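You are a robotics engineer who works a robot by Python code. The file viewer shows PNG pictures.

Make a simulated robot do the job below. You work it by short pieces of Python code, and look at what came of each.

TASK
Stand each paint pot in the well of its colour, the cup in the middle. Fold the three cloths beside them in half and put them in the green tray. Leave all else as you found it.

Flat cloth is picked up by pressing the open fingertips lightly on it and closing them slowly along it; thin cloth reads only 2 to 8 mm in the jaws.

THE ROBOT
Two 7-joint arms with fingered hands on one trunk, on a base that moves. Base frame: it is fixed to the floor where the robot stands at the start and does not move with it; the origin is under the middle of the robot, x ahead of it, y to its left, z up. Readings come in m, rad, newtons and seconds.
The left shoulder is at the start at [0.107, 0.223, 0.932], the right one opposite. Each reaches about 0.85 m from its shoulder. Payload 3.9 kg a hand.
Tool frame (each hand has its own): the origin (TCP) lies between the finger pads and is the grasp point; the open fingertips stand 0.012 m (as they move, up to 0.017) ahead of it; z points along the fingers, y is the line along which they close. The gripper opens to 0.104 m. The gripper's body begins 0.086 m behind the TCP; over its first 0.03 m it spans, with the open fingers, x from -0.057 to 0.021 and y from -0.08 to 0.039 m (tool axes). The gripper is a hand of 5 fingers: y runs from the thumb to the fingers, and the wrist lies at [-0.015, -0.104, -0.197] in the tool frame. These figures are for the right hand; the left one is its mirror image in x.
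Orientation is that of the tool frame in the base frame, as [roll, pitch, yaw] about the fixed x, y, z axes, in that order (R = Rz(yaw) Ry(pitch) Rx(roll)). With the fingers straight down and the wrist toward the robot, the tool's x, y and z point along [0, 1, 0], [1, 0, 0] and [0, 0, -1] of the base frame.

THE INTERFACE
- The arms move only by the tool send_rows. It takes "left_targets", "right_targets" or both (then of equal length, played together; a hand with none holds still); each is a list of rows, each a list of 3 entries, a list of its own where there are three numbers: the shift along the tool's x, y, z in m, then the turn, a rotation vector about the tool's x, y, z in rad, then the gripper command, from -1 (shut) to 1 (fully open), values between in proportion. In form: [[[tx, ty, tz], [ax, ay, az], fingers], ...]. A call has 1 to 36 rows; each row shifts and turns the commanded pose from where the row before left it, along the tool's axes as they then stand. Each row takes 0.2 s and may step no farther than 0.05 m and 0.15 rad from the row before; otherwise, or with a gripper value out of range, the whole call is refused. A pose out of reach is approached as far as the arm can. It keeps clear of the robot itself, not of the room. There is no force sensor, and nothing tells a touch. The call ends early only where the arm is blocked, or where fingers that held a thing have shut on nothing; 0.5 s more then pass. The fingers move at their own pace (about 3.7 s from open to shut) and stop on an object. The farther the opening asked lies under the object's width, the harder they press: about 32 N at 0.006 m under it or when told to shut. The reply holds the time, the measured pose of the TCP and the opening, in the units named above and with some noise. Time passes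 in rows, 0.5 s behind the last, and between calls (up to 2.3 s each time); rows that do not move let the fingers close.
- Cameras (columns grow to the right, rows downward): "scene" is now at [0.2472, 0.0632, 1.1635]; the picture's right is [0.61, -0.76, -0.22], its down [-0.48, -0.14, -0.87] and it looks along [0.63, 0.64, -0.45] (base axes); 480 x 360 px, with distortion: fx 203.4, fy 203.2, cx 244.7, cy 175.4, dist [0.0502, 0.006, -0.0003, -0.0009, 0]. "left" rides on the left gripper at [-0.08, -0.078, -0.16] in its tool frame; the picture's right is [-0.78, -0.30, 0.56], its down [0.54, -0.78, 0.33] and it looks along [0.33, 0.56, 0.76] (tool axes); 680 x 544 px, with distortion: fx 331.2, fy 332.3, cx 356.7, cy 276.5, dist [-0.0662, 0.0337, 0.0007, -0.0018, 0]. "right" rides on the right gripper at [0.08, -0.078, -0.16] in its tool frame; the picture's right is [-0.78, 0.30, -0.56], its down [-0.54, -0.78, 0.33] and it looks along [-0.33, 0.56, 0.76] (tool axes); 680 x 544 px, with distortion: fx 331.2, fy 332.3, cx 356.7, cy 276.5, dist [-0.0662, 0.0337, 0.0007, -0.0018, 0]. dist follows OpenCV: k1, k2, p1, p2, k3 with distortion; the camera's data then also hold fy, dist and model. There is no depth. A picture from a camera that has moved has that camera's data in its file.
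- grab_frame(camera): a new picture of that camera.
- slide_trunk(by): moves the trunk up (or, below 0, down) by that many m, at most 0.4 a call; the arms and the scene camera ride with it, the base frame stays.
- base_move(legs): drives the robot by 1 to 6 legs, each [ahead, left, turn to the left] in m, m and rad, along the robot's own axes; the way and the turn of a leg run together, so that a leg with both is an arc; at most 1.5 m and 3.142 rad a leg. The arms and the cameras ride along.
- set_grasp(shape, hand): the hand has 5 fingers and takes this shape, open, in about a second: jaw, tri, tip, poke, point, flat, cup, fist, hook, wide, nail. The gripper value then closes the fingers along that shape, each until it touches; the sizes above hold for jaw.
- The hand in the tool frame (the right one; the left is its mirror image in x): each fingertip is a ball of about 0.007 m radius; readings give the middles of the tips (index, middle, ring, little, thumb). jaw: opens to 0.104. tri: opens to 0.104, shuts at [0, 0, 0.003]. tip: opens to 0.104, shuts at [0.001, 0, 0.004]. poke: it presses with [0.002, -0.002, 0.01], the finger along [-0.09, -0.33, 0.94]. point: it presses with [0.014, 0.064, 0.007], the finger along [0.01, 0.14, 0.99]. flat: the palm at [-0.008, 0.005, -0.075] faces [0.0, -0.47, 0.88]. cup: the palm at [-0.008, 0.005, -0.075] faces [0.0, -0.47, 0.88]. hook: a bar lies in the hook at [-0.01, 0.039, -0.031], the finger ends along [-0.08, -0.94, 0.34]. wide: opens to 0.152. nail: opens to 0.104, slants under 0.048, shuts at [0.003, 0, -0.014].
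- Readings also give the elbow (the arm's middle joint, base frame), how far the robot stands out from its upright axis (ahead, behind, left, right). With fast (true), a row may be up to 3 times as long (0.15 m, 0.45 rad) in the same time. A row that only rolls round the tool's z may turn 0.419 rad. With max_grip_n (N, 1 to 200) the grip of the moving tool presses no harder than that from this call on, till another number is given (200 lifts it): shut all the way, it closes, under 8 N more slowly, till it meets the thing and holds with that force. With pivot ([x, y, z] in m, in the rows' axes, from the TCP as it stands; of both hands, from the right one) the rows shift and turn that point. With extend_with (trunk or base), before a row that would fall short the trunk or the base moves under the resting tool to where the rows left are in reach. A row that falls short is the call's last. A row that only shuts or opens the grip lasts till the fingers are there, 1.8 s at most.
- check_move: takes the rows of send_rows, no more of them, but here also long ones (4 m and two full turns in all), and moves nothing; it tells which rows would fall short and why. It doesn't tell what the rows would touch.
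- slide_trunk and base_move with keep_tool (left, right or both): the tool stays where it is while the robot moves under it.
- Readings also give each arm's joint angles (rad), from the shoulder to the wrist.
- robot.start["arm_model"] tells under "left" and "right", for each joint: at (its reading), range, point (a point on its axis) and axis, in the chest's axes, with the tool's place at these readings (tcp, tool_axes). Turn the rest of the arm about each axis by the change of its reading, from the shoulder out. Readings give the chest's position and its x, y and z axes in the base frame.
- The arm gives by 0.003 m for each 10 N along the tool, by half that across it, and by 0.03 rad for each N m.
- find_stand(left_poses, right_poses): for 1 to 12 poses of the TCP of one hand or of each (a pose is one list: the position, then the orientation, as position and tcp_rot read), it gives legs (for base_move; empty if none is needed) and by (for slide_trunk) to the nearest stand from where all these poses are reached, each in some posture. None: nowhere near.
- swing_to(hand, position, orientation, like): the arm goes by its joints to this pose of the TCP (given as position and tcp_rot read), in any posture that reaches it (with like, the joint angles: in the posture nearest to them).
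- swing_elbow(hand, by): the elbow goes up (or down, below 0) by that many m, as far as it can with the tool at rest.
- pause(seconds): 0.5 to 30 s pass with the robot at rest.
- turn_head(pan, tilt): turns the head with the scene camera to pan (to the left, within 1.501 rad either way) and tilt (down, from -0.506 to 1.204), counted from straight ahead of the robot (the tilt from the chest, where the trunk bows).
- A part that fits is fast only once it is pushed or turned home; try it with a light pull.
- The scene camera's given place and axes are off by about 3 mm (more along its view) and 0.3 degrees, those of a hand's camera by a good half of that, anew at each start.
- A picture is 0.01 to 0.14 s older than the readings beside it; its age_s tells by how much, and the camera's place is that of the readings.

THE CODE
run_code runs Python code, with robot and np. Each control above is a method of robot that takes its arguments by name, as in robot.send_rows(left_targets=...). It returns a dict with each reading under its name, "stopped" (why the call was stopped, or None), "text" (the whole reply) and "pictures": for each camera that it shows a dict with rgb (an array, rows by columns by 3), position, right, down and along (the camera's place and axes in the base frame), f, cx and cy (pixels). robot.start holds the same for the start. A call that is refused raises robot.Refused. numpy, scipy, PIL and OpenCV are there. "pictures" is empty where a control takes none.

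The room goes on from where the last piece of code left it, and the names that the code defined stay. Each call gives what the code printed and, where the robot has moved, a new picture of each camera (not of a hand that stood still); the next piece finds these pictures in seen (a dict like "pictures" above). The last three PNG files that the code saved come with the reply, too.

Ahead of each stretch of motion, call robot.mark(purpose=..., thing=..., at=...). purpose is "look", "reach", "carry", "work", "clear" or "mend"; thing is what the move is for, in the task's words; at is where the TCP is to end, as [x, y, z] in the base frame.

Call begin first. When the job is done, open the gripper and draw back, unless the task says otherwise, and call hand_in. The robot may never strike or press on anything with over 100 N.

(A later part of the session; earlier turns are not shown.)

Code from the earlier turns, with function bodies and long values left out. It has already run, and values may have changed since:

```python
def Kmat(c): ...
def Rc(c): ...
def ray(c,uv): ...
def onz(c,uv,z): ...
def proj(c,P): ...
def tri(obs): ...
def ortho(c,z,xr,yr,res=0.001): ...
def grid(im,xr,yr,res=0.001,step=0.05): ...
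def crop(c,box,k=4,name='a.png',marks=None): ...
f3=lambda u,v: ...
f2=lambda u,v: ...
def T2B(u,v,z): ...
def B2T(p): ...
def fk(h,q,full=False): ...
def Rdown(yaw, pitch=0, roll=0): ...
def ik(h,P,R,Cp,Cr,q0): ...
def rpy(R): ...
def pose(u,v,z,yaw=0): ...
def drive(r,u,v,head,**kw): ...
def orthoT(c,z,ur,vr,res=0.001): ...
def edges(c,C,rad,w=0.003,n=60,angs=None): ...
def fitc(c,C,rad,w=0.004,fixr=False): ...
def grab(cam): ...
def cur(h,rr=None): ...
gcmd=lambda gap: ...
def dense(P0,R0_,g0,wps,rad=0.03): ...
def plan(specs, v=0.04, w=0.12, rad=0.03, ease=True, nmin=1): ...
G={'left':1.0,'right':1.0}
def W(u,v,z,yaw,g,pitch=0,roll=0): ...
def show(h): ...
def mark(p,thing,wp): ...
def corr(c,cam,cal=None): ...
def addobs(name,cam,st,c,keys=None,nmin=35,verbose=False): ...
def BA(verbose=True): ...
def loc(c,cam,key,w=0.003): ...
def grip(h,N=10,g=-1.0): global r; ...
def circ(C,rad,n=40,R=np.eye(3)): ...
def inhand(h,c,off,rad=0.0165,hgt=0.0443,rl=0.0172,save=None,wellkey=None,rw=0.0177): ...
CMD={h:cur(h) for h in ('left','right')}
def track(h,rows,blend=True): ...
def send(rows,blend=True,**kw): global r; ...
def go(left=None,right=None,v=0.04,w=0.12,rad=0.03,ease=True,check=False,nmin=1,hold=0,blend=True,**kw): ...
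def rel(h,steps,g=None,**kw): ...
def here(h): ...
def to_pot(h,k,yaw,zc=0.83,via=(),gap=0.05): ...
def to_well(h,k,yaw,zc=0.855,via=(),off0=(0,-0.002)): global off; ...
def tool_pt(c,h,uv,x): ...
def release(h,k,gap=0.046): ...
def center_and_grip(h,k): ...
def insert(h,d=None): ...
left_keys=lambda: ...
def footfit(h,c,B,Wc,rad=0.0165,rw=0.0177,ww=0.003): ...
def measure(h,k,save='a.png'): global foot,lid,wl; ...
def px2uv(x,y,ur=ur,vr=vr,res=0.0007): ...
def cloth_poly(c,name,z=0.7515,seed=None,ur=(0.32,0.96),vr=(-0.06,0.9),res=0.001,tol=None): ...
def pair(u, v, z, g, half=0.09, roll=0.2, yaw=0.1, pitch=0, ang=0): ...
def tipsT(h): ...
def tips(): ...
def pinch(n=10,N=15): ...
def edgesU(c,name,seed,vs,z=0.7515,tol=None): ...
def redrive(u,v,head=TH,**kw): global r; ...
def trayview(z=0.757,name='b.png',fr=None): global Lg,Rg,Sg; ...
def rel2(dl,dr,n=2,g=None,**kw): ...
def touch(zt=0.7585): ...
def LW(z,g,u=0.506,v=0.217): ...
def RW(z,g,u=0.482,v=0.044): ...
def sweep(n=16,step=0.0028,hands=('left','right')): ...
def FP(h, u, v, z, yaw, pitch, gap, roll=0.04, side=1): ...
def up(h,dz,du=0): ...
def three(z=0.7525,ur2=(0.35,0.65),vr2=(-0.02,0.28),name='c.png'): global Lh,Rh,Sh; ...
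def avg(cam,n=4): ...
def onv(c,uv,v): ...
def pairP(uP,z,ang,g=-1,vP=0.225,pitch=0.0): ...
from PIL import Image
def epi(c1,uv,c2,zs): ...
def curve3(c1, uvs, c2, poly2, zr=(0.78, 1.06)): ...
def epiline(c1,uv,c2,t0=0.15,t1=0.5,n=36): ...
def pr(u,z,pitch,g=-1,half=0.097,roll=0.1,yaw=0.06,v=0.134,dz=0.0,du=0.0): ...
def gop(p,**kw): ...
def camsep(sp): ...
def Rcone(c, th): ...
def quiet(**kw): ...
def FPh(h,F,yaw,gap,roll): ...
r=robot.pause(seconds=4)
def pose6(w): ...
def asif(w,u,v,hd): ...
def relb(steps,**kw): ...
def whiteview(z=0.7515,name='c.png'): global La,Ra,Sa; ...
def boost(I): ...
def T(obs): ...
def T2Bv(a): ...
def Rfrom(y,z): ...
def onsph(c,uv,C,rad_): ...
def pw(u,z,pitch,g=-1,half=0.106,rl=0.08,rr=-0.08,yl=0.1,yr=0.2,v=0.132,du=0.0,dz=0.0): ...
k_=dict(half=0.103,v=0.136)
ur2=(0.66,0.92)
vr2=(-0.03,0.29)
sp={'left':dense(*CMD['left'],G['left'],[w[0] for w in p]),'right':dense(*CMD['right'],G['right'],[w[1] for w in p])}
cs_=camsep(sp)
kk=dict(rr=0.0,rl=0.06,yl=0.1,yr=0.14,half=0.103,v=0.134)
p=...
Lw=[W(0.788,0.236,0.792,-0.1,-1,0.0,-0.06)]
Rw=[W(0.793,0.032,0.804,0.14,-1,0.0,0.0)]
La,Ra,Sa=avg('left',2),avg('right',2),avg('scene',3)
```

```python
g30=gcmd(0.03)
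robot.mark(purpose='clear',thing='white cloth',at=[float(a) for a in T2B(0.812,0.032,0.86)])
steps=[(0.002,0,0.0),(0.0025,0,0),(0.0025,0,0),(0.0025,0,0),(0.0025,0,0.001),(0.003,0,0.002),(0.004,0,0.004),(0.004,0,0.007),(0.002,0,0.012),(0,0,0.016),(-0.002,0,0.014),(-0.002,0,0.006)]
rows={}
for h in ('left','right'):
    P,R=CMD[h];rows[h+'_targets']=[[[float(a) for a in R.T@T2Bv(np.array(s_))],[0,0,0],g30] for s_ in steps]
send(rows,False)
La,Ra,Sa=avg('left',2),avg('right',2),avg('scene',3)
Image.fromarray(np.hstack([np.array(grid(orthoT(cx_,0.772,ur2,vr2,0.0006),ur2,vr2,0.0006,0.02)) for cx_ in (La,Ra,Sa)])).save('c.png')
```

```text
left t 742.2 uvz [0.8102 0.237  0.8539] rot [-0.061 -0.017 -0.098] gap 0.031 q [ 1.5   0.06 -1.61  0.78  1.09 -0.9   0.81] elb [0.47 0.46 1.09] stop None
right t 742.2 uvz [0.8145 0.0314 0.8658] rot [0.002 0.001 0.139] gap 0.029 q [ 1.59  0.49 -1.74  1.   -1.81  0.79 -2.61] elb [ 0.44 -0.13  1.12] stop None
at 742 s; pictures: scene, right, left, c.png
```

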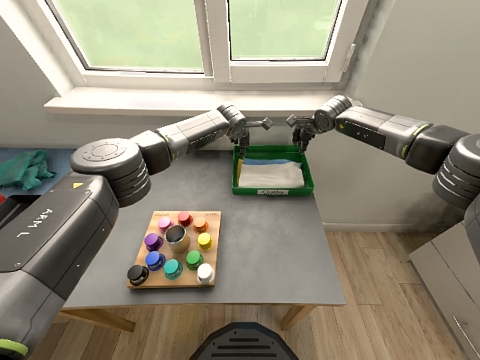

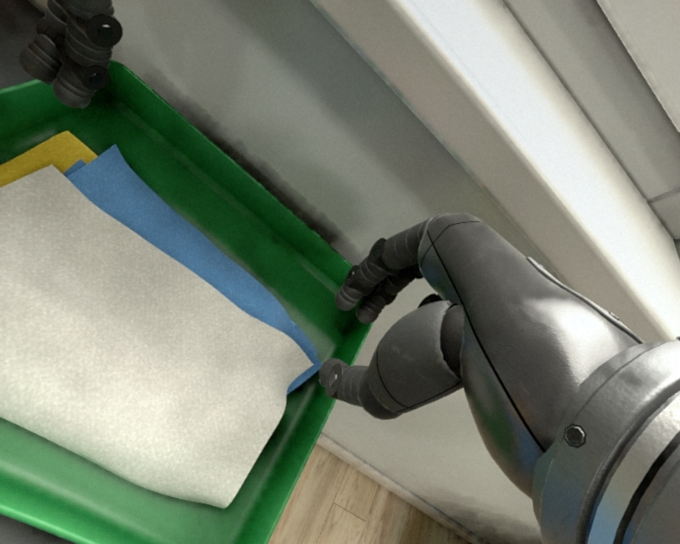

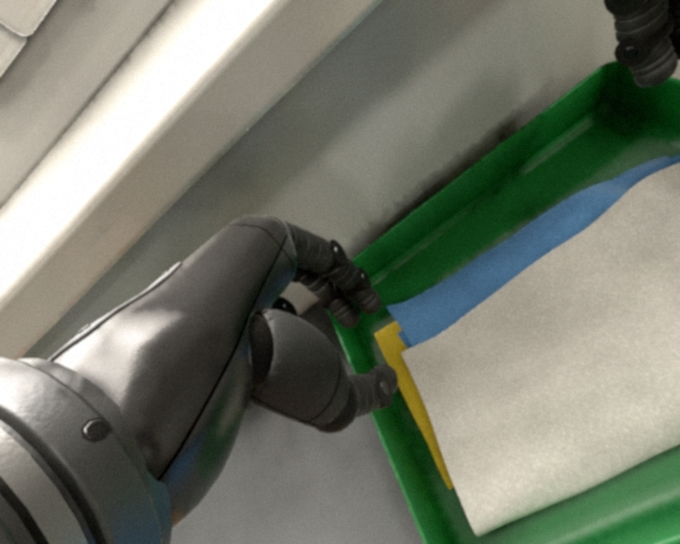

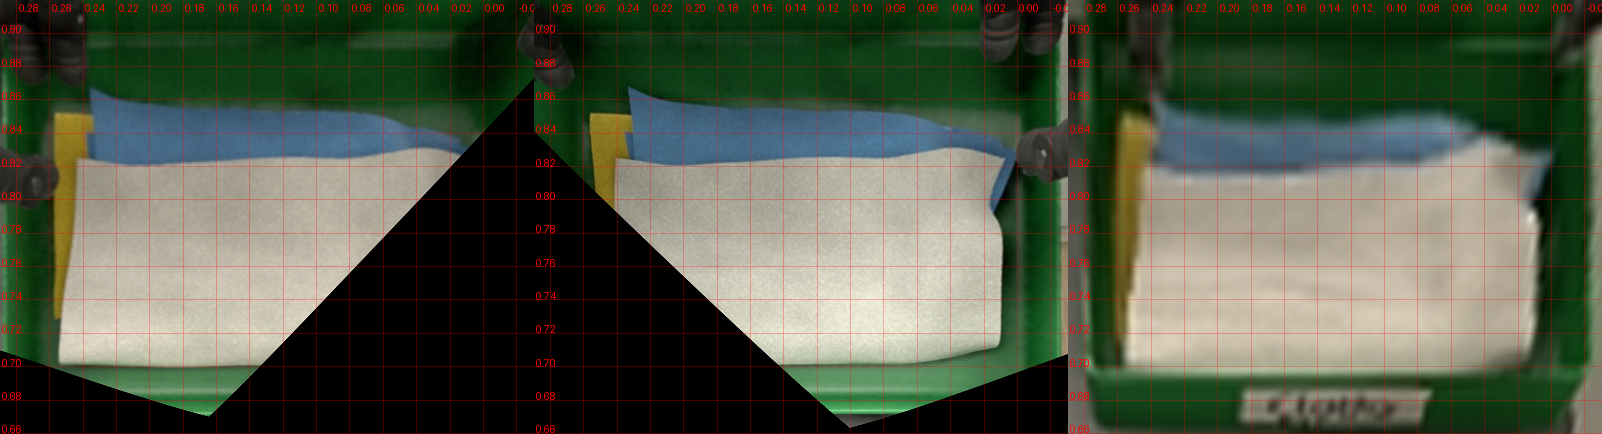

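```python
Lw=[W(0.74,0.25,0.93,-0.1,0.2,0.15,-0.08),W(0.58,0.33,1.08,-0.1,1,0.4,-0.1)]
Rw=[W(0.74,0.015,0.94,0.14,0.2,0.15,0.05),W(0.58,-0.06,1.08,0.14,1,0.4,0.1)]
mark('clear','white cloth',Rw[-1])
go(left=Lw,right=Rw,v=0.026,w=0.08,rad=0.06,hold=1)
La,Ra,Sa=avg('left',2),avg('right',2),avg('scene',4)
print(r['left_finger_gap'],r['right_finger_gap'])
crop(Sa,(110,130,330,305),6,'a.png')
```

```text
left t 746.5 uvz [0.5793 0.3308 1.0798] rot [-0.01  -0.411 -0.116] gap 0.1015 q [ 1.85  0.82 -1.49  2.32  0.82 -1.39  1.48] elb [0.37 0.68 1.19] stop None
right t 746.5 uvz [ 0.5806 -0.0616  1.0796] rot [ 0.188 -0.369  0.123] gap 0.0995 q [ 1.96  1.48 -1.6   2.24 -1.99  0.9  -2.31] elb [ 0.19 -0.31  1.15] stop None
0.1015 0.0995
at 746 s; pictures: scene, right, left, a.png
```

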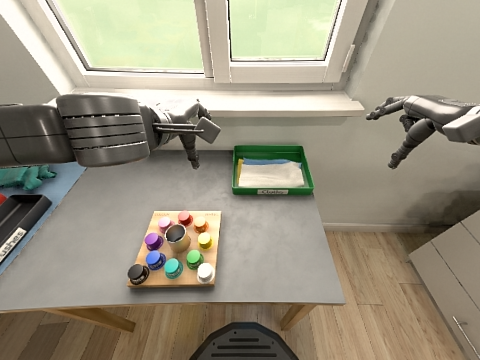

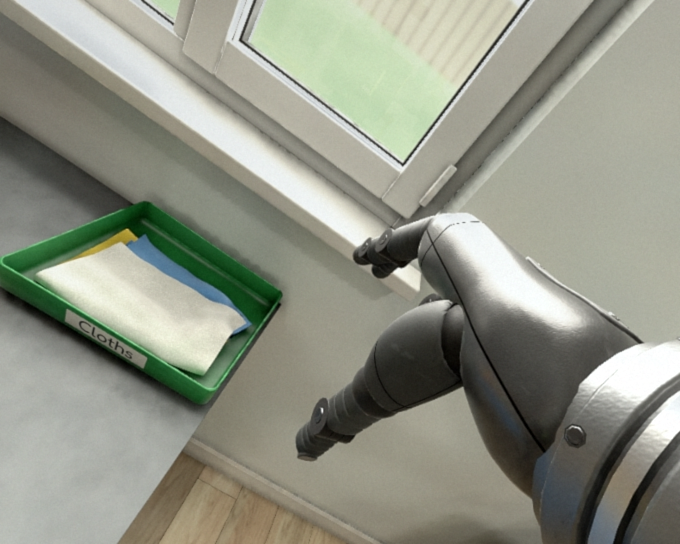

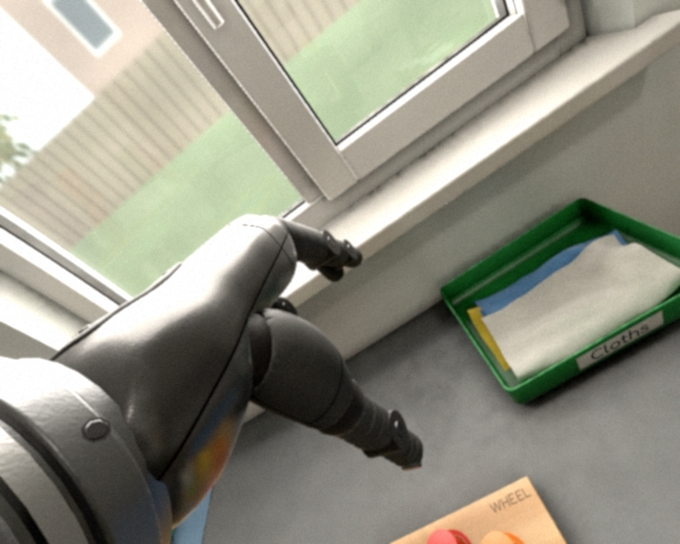

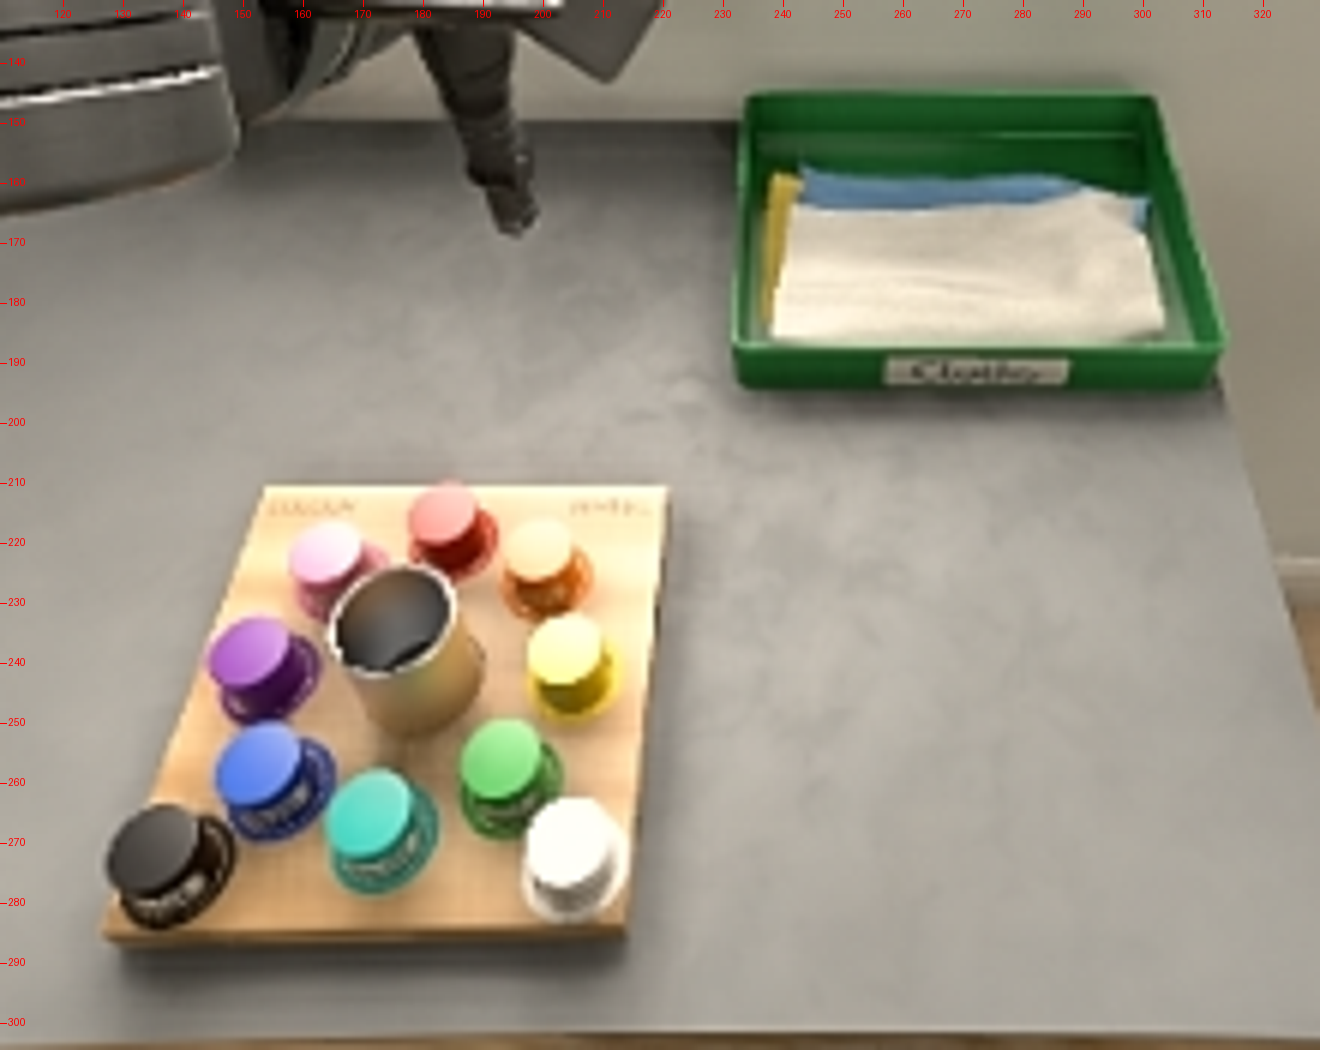

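Request:
hand_in()

```text
Handed in.
```

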